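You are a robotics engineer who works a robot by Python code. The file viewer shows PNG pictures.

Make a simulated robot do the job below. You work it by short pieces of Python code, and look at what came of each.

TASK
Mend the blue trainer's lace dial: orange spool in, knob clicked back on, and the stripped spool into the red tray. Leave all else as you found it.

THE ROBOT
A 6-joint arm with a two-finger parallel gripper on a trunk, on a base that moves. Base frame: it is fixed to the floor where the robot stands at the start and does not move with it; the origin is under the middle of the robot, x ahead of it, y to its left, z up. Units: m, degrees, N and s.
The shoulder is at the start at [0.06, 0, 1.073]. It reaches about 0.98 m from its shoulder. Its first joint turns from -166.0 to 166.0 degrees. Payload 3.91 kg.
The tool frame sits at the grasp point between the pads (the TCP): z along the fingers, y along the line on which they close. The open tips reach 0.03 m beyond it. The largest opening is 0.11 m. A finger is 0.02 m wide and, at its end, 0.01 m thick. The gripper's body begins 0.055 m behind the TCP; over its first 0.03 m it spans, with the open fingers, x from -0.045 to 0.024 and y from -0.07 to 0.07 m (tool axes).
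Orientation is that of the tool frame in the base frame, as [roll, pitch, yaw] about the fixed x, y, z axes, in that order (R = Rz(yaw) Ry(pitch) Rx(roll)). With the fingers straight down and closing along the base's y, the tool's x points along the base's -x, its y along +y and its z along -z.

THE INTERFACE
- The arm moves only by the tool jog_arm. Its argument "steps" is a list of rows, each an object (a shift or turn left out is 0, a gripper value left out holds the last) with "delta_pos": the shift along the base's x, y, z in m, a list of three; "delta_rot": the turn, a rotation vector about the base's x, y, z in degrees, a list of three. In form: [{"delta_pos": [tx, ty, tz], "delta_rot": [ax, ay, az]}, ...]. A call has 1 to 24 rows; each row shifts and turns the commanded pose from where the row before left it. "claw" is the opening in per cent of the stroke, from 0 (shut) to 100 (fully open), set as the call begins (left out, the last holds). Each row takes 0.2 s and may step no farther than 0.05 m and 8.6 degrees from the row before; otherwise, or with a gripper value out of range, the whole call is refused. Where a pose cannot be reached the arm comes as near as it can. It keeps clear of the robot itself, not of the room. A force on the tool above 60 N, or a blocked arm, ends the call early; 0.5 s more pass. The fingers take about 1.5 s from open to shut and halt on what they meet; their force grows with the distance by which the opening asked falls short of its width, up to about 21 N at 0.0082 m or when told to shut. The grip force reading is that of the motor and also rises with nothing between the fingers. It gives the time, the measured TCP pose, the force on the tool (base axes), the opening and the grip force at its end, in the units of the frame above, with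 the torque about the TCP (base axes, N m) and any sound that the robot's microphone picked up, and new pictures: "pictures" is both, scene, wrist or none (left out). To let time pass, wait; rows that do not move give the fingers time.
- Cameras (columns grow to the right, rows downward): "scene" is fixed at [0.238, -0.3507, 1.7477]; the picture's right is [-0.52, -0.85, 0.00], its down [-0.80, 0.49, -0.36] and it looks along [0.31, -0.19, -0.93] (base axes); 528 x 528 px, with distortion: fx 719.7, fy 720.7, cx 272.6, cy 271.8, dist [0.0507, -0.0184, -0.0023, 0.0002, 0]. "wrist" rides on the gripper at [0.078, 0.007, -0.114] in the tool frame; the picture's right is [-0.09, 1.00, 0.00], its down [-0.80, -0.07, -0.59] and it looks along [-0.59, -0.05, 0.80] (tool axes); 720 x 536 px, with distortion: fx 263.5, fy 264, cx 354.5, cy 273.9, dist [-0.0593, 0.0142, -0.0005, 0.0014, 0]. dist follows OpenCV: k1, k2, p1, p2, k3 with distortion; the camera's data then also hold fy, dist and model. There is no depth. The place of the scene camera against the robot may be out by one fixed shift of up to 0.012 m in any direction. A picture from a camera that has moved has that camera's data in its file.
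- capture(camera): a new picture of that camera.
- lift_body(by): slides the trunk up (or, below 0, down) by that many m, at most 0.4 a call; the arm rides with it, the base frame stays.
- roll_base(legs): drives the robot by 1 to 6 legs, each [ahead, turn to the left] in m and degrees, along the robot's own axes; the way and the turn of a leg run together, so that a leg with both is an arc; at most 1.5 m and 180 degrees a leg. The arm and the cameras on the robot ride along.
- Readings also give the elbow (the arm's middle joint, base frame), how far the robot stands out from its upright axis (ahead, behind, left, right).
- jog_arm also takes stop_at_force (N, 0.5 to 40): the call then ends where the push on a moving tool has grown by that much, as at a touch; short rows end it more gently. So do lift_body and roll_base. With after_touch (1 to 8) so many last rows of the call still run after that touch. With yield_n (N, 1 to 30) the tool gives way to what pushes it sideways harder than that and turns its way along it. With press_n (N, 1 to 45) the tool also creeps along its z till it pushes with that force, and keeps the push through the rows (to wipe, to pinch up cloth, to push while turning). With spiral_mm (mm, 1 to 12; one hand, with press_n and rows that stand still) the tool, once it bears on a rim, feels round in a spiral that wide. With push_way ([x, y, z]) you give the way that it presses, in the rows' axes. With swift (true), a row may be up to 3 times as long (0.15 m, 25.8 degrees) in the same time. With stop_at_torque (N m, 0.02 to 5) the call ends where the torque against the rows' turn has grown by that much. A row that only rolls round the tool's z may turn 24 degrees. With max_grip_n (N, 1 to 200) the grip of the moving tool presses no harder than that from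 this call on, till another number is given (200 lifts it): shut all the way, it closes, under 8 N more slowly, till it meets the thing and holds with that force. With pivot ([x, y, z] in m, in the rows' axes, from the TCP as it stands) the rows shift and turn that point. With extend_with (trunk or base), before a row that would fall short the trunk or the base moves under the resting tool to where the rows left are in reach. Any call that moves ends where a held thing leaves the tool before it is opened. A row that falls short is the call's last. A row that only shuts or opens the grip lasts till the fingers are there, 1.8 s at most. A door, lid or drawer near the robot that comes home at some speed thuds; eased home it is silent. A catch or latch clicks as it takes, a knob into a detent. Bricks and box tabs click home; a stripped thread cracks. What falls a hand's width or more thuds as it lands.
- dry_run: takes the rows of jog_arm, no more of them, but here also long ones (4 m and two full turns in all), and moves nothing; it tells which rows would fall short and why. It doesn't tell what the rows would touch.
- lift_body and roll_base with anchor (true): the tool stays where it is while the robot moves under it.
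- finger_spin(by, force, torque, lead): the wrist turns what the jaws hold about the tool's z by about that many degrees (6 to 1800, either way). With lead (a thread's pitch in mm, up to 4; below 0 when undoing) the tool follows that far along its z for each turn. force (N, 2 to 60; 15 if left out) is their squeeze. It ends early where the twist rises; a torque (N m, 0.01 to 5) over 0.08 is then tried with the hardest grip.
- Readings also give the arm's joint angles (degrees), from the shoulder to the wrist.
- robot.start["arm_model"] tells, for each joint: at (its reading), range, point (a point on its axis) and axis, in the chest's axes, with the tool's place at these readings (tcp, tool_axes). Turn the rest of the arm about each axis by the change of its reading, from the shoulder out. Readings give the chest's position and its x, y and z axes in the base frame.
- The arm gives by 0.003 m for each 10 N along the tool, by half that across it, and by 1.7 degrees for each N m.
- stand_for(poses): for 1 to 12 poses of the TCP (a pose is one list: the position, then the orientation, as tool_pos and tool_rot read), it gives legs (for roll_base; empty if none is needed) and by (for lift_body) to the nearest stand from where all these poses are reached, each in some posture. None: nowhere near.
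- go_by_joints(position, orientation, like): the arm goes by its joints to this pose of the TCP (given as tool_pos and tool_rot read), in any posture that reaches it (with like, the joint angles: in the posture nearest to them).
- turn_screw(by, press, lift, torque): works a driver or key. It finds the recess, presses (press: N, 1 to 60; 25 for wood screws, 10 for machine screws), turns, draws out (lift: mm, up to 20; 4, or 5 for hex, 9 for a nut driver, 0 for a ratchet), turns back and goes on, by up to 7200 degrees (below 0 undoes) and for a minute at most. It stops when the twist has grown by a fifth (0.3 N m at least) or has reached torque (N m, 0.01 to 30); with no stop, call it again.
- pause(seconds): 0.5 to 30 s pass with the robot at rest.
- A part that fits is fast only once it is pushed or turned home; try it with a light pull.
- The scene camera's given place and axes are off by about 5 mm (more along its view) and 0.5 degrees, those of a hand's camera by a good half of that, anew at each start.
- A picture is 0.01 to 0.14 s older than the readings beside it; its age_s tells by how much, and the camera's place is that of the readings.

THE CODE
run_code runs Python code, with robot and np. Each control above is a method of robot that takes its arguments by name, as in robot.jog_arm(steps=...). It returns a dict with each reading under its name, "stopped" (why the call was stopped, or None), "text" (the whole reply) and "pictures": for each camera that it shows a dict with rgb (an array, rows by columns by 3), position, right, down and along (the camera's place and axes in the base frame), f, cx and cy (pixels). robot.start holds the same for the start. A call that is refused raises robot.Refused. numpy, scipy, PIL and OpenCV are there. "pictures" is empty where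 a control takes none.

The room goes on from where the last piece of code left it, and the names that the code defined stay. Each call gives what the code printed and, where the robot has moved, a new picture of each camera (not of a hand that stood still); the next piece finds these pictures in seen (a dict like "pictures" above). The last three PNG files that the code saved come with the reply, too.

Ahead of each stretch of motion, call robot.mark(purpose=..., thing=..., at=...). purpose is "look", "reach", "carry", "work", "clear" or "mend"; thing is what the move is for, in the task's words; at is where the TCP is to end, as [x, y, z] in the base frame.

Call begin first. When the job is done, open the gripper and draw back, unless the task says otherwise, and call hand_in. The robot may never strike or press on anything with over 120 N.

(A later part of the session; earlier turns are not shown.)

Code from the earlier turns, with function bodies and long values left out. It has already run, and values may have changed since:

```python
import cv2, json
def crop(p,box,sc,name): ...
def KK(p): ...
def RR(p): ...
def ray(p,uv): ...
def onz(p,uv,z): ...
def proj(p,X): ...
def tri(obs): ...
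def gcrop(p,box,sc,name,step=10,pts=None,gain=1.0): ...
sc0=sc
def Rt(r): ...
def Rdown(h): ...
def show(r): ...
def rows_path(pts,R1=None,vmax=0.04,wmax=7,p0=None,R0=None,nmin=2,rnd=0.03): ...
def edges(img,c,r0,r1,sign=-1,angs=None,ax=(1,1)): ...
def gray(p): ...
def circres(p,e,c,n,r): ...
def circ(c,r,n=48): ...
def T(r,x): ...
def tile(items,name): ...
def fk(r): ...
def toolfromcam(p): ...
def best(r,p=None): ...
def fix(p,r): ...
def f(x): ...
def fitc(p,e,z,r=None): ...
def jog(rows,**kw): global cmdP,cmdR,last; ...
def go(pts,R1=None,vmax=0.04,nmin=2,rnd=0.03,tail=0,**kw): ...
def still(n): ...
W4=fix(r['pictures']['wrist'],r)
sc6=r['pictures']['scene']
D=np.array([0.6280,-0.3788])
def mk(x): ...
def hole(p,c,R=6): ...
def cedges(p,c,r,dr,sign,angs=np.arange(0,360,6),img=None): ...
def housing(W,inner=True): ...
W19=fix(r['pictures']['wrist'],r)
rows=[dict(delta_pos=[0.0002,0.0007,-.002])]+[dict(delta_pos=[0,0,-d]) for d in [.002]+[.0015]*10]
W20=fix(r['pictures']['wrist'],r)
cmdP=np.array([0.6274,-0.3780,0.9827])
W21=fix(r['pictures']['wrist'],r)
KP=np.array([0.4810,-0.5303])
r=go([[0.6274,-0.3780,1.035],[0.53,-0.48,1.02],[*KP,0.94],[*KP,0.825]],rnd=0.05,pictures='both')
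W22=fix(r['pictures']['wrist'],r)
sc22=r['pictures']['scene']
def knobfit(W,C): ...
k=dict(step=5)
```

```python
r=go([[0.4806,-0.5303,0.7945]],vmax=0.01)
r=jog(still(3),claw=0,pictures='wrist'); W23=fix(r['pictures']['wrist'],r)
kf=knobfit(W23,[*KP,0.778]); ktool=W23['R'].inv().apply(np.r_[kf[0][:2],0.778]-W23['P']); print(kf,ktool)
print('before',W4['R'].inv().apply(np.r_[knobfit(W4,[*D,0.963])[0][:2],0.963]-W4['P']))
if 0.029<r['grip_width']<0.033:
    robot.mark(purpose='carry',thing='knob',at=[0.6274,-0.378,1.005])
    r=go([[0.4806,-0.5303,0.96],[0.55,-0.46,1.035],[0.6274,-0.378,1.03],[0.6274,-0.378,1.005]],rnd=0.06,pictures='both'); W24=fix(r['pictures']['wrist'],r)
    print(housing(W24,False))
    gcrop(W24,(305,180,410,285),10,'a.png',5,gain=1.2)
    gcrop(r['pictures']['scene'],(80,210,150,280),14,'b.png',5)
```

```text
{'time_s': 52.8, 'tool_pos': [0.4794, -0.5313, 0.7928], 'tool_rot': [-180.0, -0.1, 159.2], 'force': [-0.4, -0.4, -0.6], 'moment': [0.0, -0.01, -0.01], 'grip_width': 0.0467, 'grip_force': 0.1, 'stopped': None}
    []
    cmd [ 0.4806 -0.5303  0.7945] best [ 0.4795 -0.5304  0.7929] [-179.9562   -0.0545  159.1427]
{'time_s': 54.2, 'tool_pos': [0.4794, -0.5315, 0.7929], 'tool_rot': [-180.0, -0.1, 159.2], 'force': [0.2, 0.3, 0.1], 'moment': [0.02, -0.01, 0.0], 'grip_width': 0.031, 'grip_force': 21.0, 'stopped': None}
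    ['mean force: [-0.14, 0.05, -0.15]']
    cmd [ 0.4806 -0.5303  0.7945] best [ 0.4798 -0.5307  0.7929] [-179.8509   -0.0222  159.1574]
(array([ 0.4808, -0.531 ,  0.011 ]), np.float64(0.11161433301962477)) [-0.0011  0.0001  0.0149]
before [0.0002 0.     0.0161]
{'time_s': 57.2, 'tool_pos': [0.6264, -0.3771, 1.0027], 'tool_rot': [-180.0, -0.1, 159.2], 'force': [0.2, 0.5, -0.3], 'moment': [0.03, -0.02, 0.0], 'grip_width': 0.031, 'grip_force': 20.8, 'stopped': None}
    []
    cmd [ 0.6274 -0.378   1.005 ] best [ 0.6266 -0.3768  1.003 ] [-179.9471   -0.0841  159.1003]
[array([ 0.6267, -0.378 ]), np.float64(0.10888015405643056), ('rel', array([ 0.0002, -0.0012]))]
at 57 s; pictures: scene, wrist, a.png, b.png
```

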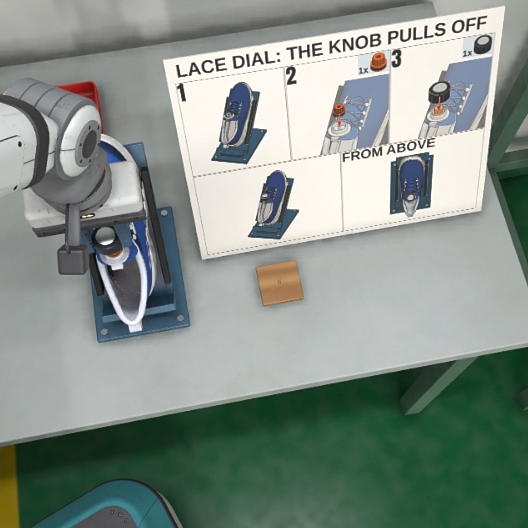

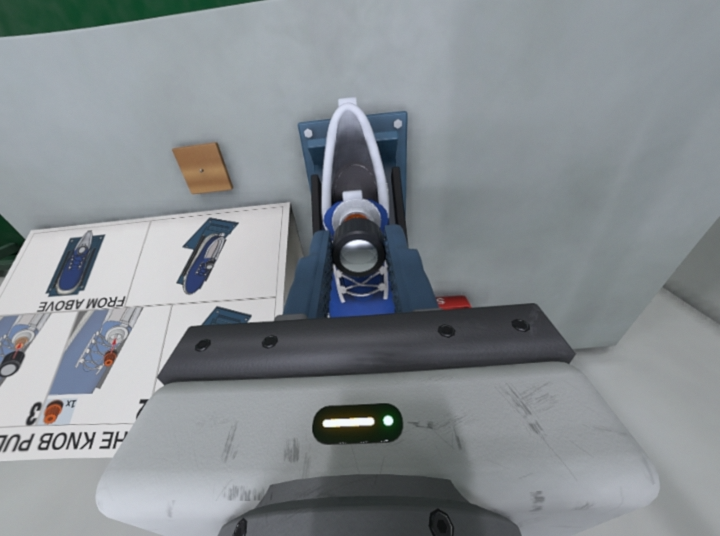

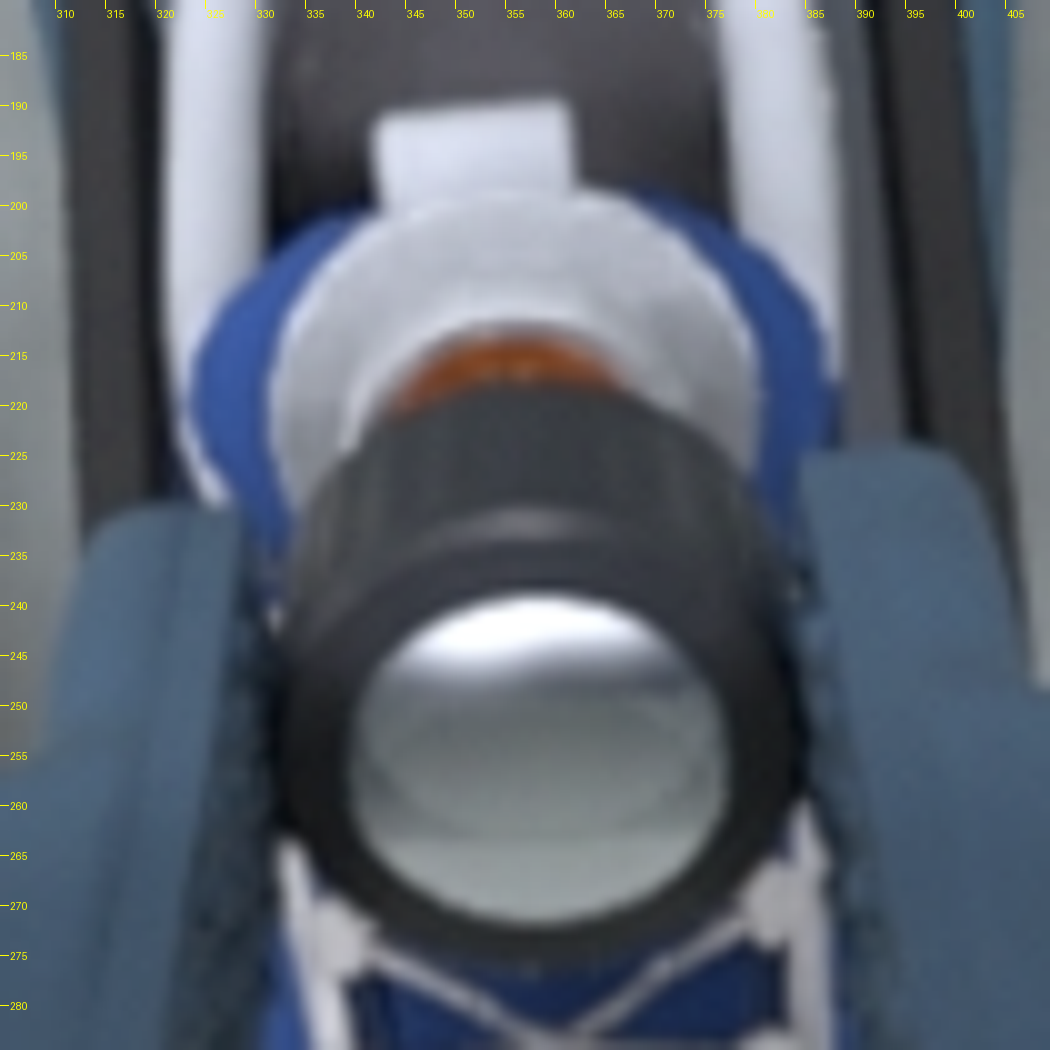

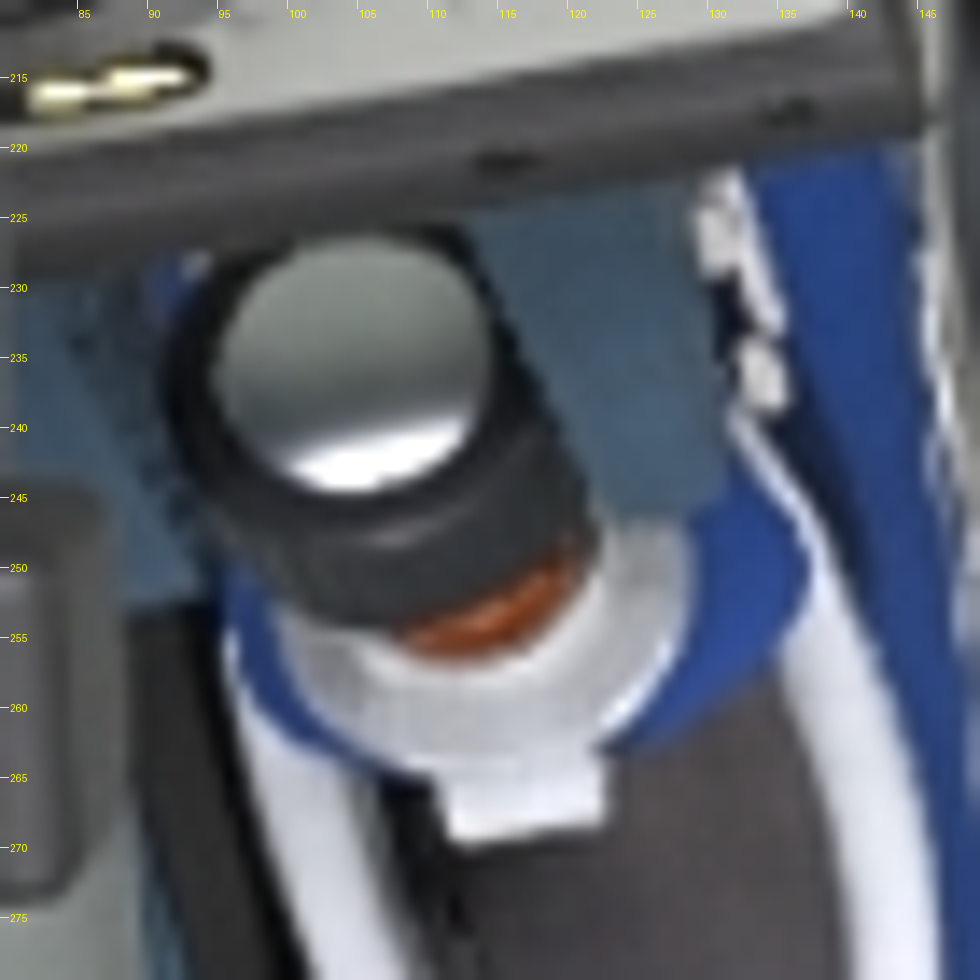

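```python
robot.mark(purpose='carry',thing='knob',at=[0.626,-0.3777,0.98])
rows=[dict(delta_pos=[-0.0009,-0.0005,-.003])]+[dict(delta_pos=[0,0,-d]) for d in [.004,.004,.003,.003]+[.0015]*8]
r=jog(rows,stop_at_force=4,pictures='both'); W25=fix(r['pictures']['wrist'],r)
kz=W25['P'][2]-0.0149; print(kz,knobfit(W25,[*D,kz]))
k=dict(step=5,gain=1.3)
tile([(W4,(315,195,400,285),7.5,k),(W25,(315,195,400,285),7.5,k)],'a.png')
k=dict(step=5)
tile([(sc0,(90,228,138,274),13,k),(r['pictures']['scene'],(90,228,138,274),13,k)],'b.png')
```

```text
{'time_s': 60.2, 'tool_pos': [0.6272, -0.3786, 0.979], 'tool_rot': [-180.0, -0.1, 159.2], 'force': [-0.5, 0.6, 1.0], 'moment': [-0.02, -0.03, -0.02], 'grip_width': 0.031, 'grip_force': 21.1, 'stopped': "stopped in row 12: the force on the tool changed by as much as was asked; the commanded pose now lies on the row's line, as far along as the tool got"}
    ["stopped in row 12: the force on the tool changed by as much as was asked; the commanded pose now lies on the row's line, as far along as the tool got"]
    cmd [ 0.6265 -0.3785  0.976 ] best [ 0.6269 -0.3781  0.9792] [-179.8968   -0.0409  159.176 ]
0.9643428568734741 (array([ 0.6278, -0.3784,  0.011 ]), np.float64(0.08223158906570738))
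at 60 s; pictures: scene, wrist, a.png, b.png
```

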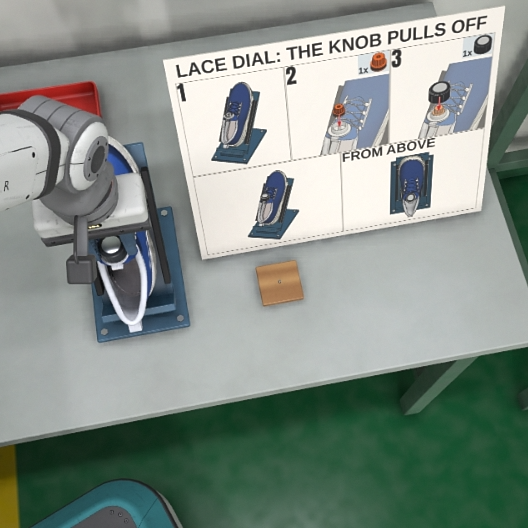

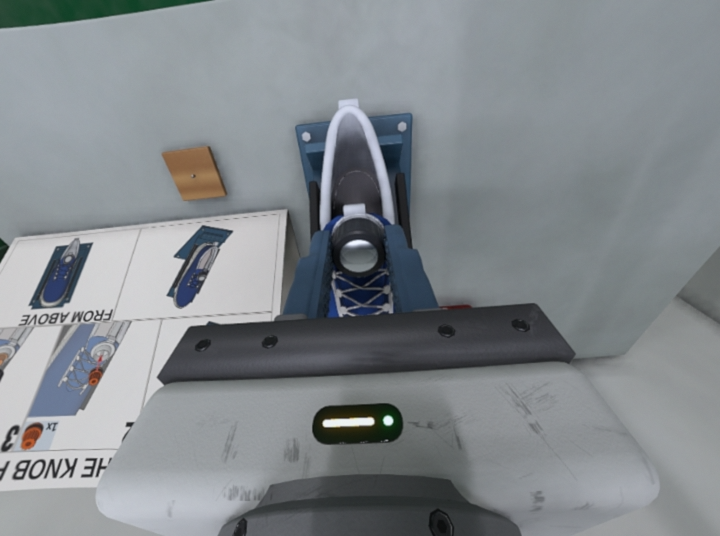

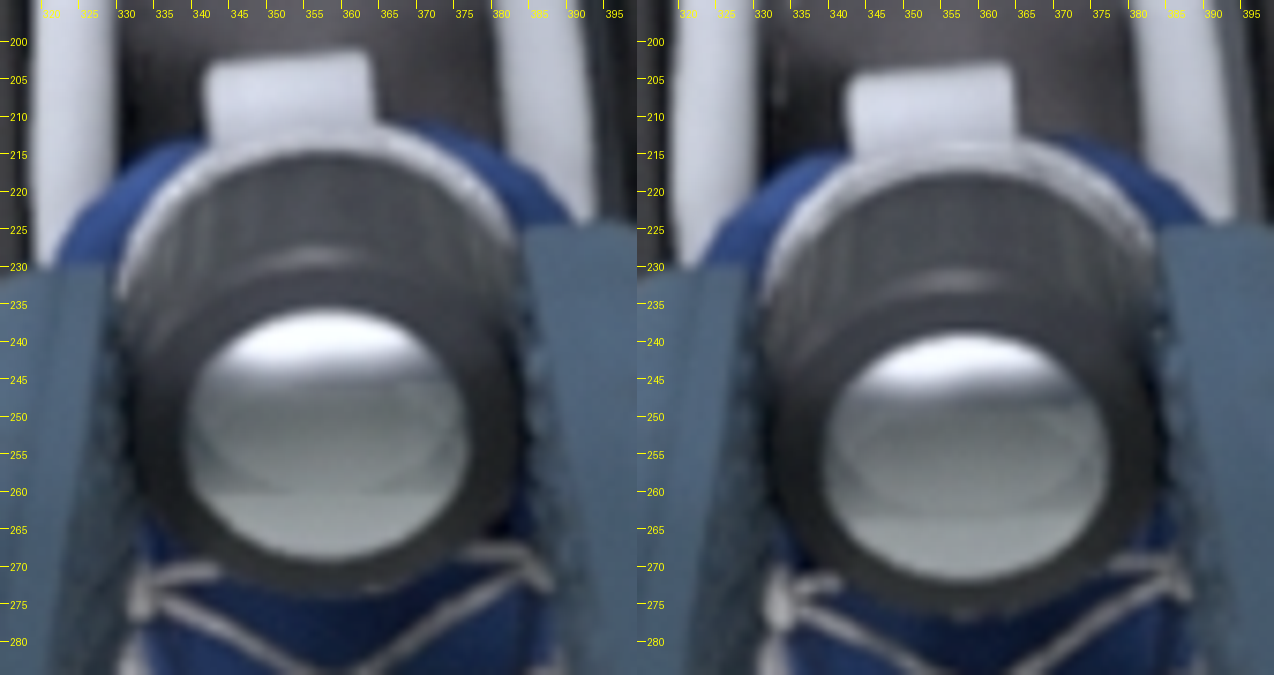

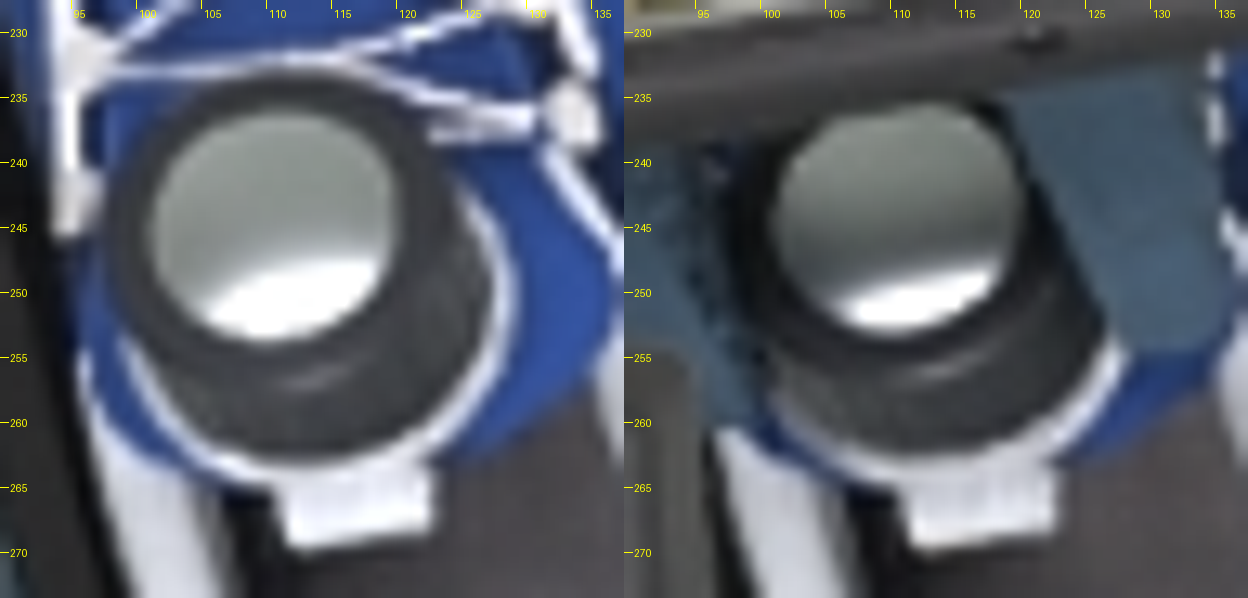

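```python
robot.mark(purpose='work',thing='knob',at=[0.6268,-0.378,0.9775])
r=jog([dict(delta_pos=[0,0,-.001]) for _ in range(8)],stop_at_force=20,pictures='both'); W26=fix(r['pictures']['wrist'],r)
k=dict(step=5,gain=1.3)
tile([(W4,(315,195,400,285),7.5,k),(W26,(315,195,400,285),7.5,k)],'a.png')
k=dict(step=5)
tile([(sc0,(90,228,138,274),13,k),(r['pictures']['scene'],(90,228,138,274),13,k)],'b.png')
```

```text
{'time_s': 62.0, 'tool_pos': [0.6259, -0.3791, 0.9775], 'tool_rot': [-179.9, 0.0, 159.2], 'force': [-2.8, 1.4, 15.9], 'moment': [0.08, 0.06, 0.04], 'grip_width': 0.031, 'grip_force': 21.3, 'stopped': None}
    ['heard: snap']
    cmd [ 0.6269 -0.3781  0.9712] best [ 0.6259 -0.379   0.9775] [-179.8675    0.0242  159.1656]
at 62 s; pictures: scene, wrist, a.png, b.png
```

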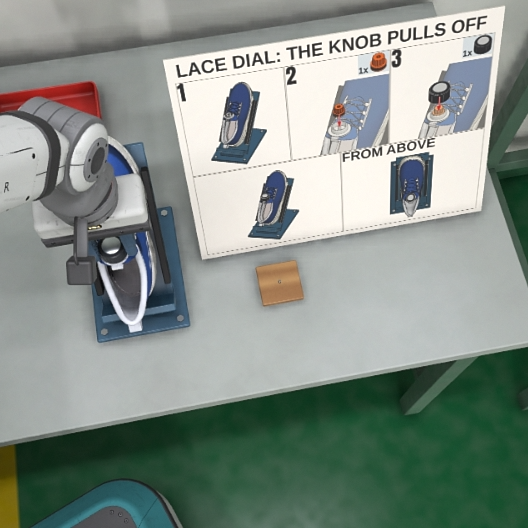

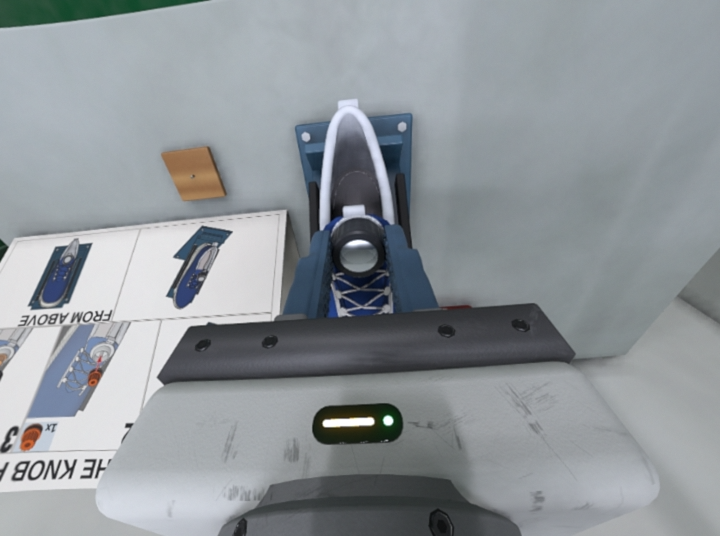

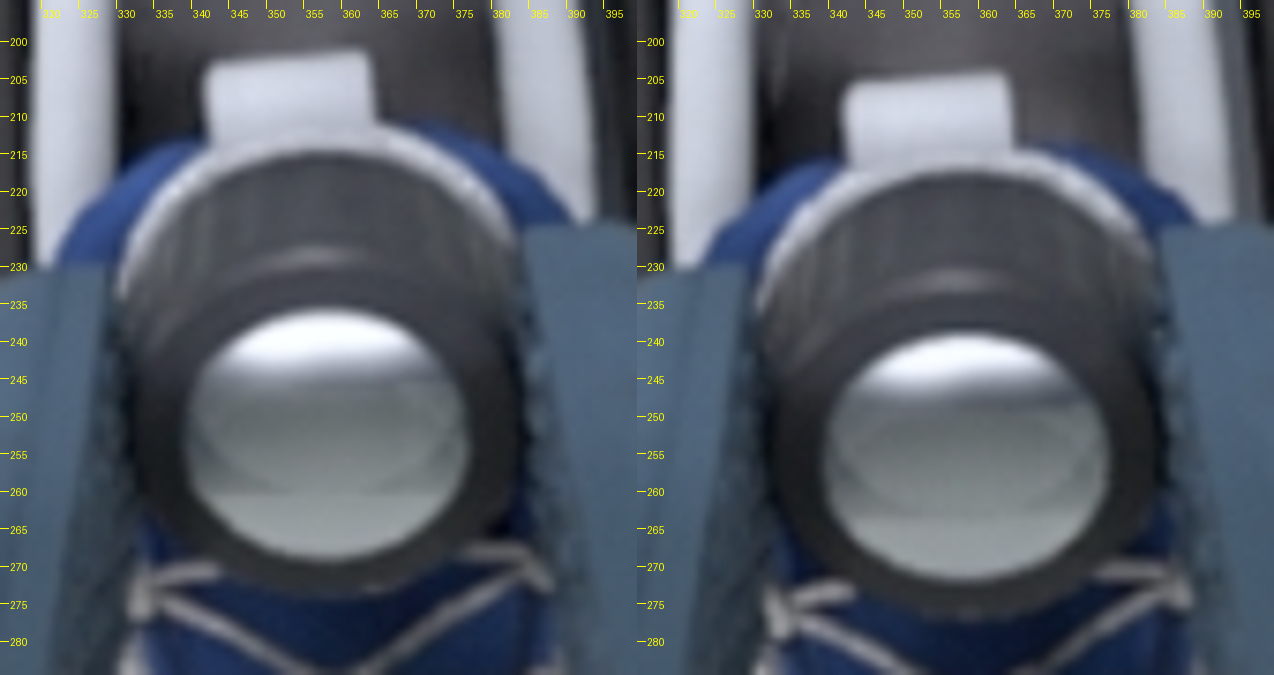

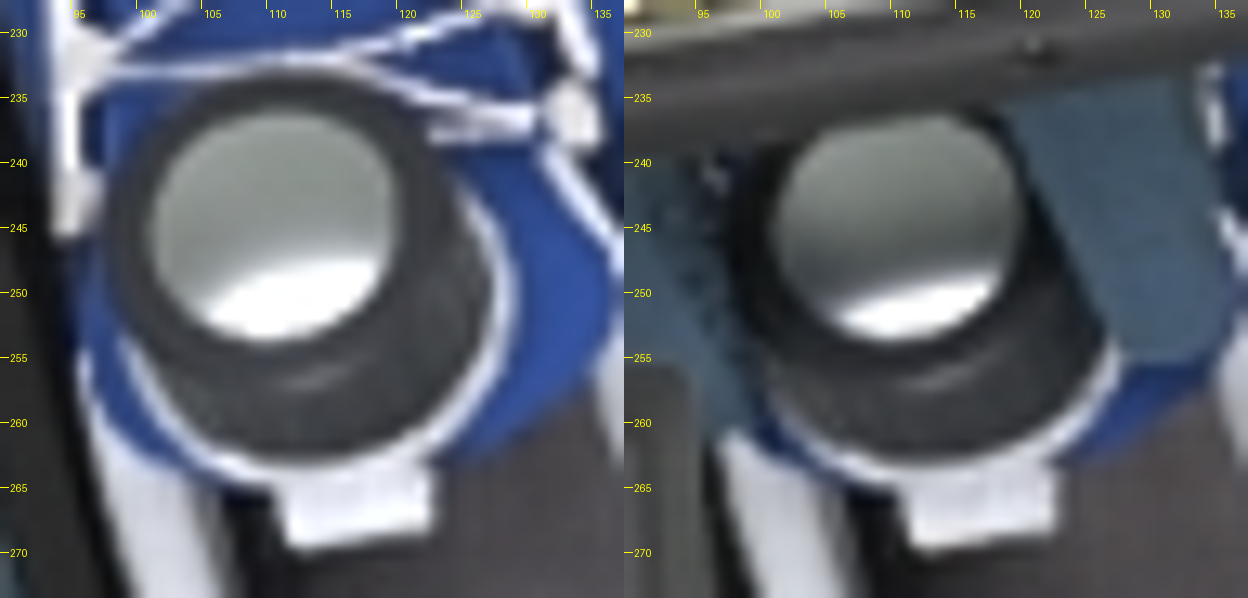

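```python
robot.mark(purpose='work',thing='knob',at=[0.626,-0.3788,0.978])
r=jog([dict(delta_pos=[-0.0003,0.0001,.0025]),dict(delta_pos=[0,0,.002]),dict(delta_pos=[0,0,.001]),dict(delta_pos=[0,0,.0007])]+still(3))
```

```text
{'time_s': 63.5, 'tool_pos': [0.6259, -0.379, 0.9775], 'tool_rot': [-179.9, 0.0, 159.3], 'force': [-0.7, 0.5, -0.3], 'moment': [-0.07, -0.03, 0.01], 'grip_width': 0.031, 'grip_force': 21.0, 'stopped': None}
    ['mean force: [0.01, -0.09, 0.01]']
    cmd [ 0.6266 -0.378   0.9774] best [ 0.6259 -0.3789  0.9775] [-179.8701    0.0028  159.2666]
at 64 s; pictures: scene, wrist
```

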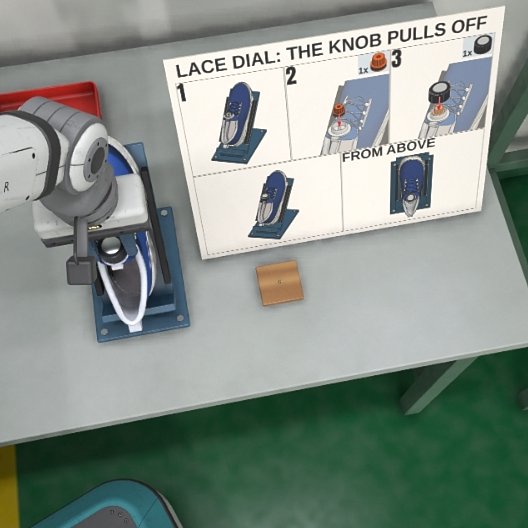

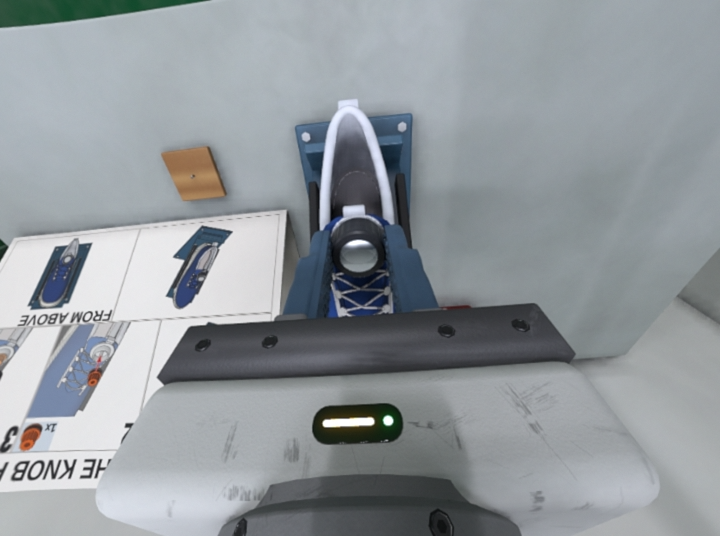

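```python
r=jog([dict(delta_pos=[0,0,.0007]),dict(delta_pos=[0,0,.0006])]+still(4))
```

```text
{'time_s': 64.8, 'tool_pos': [0.6259, -0.379, 0.9775], 'tool_rot': [-179.6, 0.1, 159.1], 'force': [-0.4, -0.2, -3.0], 'moment': [-0.1, 0.0, 0.03], 'grip_width': 0.031, 'grip_force': 21.3, 'stopped': None}
    ['mean force: [-0.48, 0.6, -2.78]']
    cmd [ 0.6266 -0.378   0.9787] best [ 0.6259 -0.379   0.9778] [-179.6492    0.0785  159.0966]
at 65 s; pictures: scene, wrist
```

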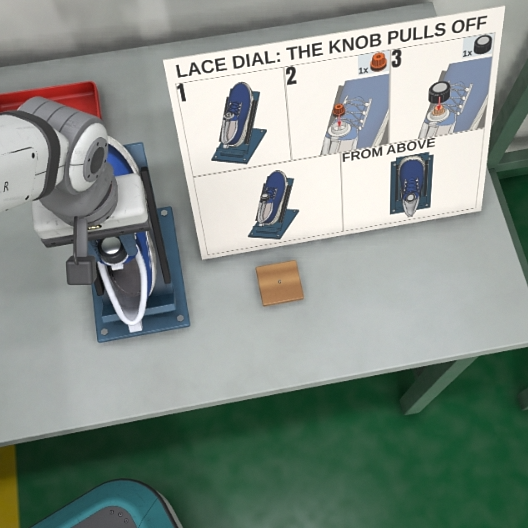

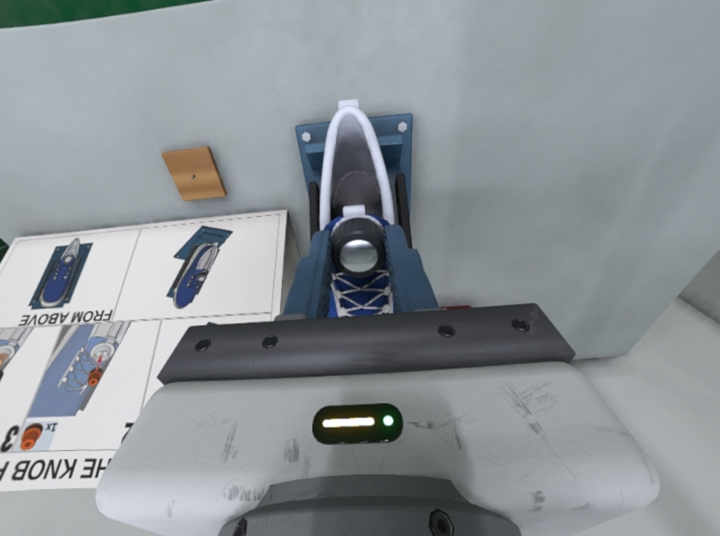

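```python
robot.mark(purpose='clear',thing='knob',at=[0.635,-0.30,1.12])
r=jog(still(2),claw=60)
r=go([[0.6266,-0.378,1.06],[0.635,-0.30,1.12]],rnd=0.04,claw=100,pictures='both'); scF=r['pictures']['scene']
k=dict(step=5)
tile([(sc0,(90,228,138,274),13,k),(scF,(90,228,138,274),13,k)],'a.png')
tile([(sc0,(0,60,330,360),2,dict(step=50)),(scF,(0,60,330,360),2,dict(step=50))],'b.png')
for p in (sc0,scF): print(cv2.fitEllipse(edges(gray(p),(110.3,244.8),7.5,11.5,ax=(1,.95)).astype(np.float32)))
```

```text
{'time_s': 66.0, 'tool_pos': [0.6266, -0.3772, 0.9779], 'tool_rot': [-179.6, 0.1, 159.1], 'force': [0.6, 0.4, -0.4], 'moment': [-0.05, -0.03, 0.01], 'grip_width': 0.0662, 'grip_force': 0.1, 'stopped': None}
    ['mean force: [-0.24, 0.11, -0.72]']
    cmd [ 0.6266 -0.378   0.9787] best [ 0.6263 -0.3781  0.9782] [-179.6469    0.0793  159.0965]
{'time_s': 67.9, 'tool_pos': [0.6342, -0.3015, 1.1211], 'tool_rot': [-179.6, 0.1, 159.1], 'force': [0.1, -0.2, -0.4], 'moment': [-0.01, -0.03, -0.02], 'grip_width': 0.1096, 'grip_force': 0.2, 'stopped': None}
    []
    cmd [ 0.635 -0.3    1.12 ] best [ 0.6344 -0.3015  1.1209] [-179.719     0.0002  159.0694]
((110.58627319335938, 244.84056091308594), (17.303707122802734, 19.189613342285156), 69.53577423095703)
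((110.57234191894531, 244.81375122070312), (17.285255432128906, 19.234018325805664), 69.91000366210938)
at 68 s; pictures: scene, wrist, a.png, b.png
```

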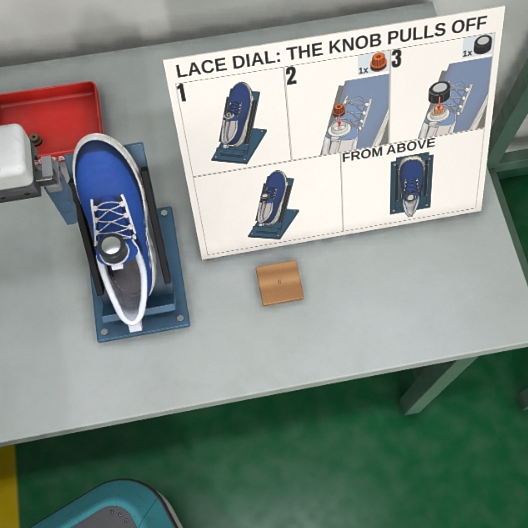

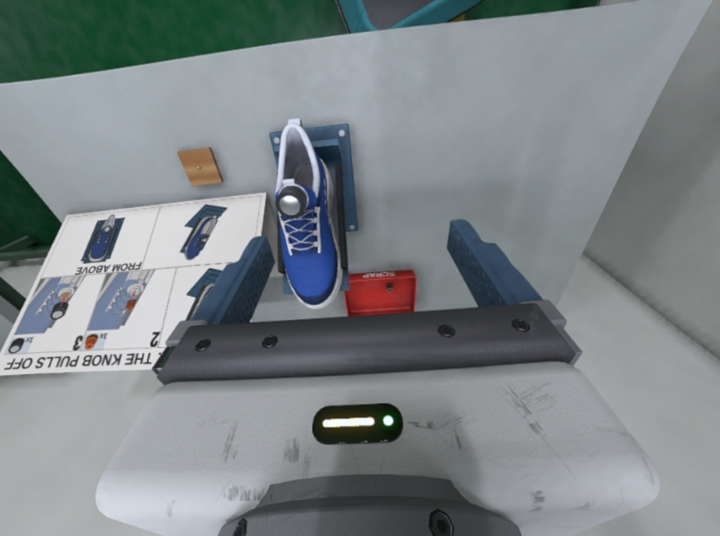

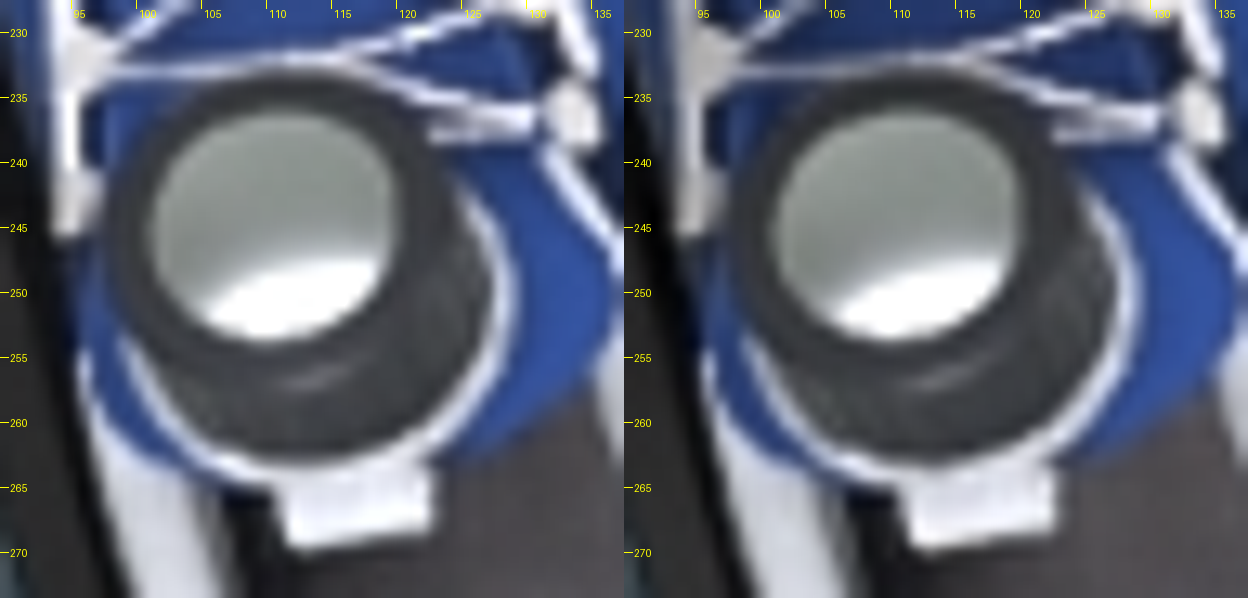

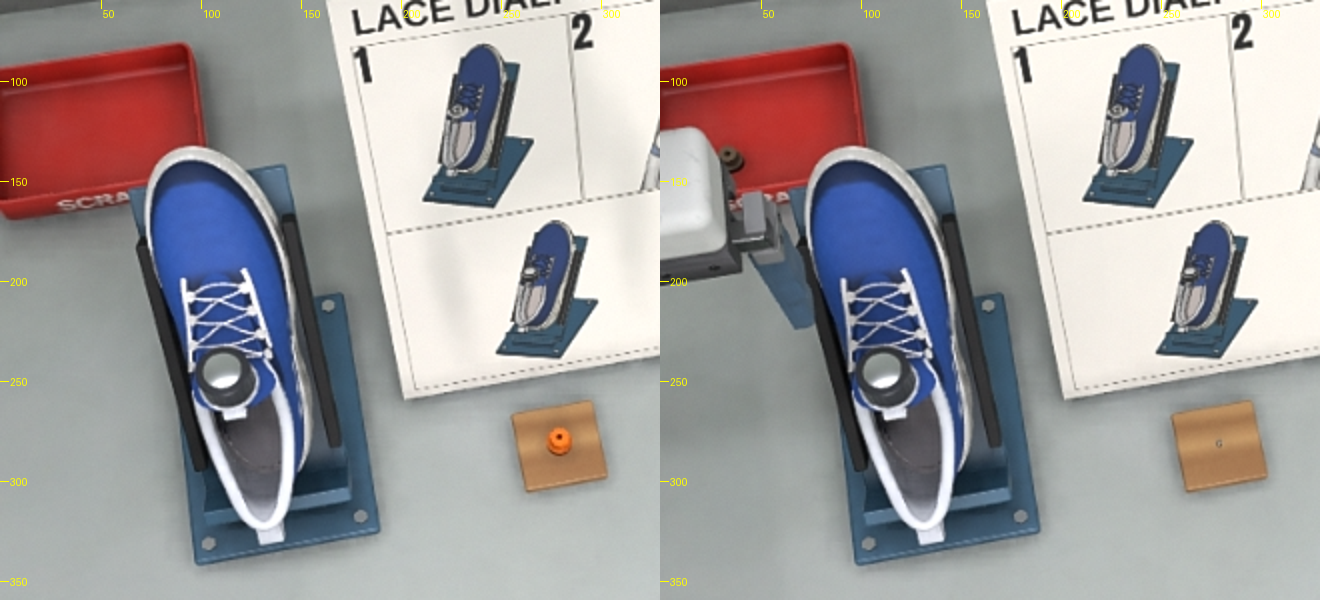

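Request:
hand_in()

```text
Handed in.
```

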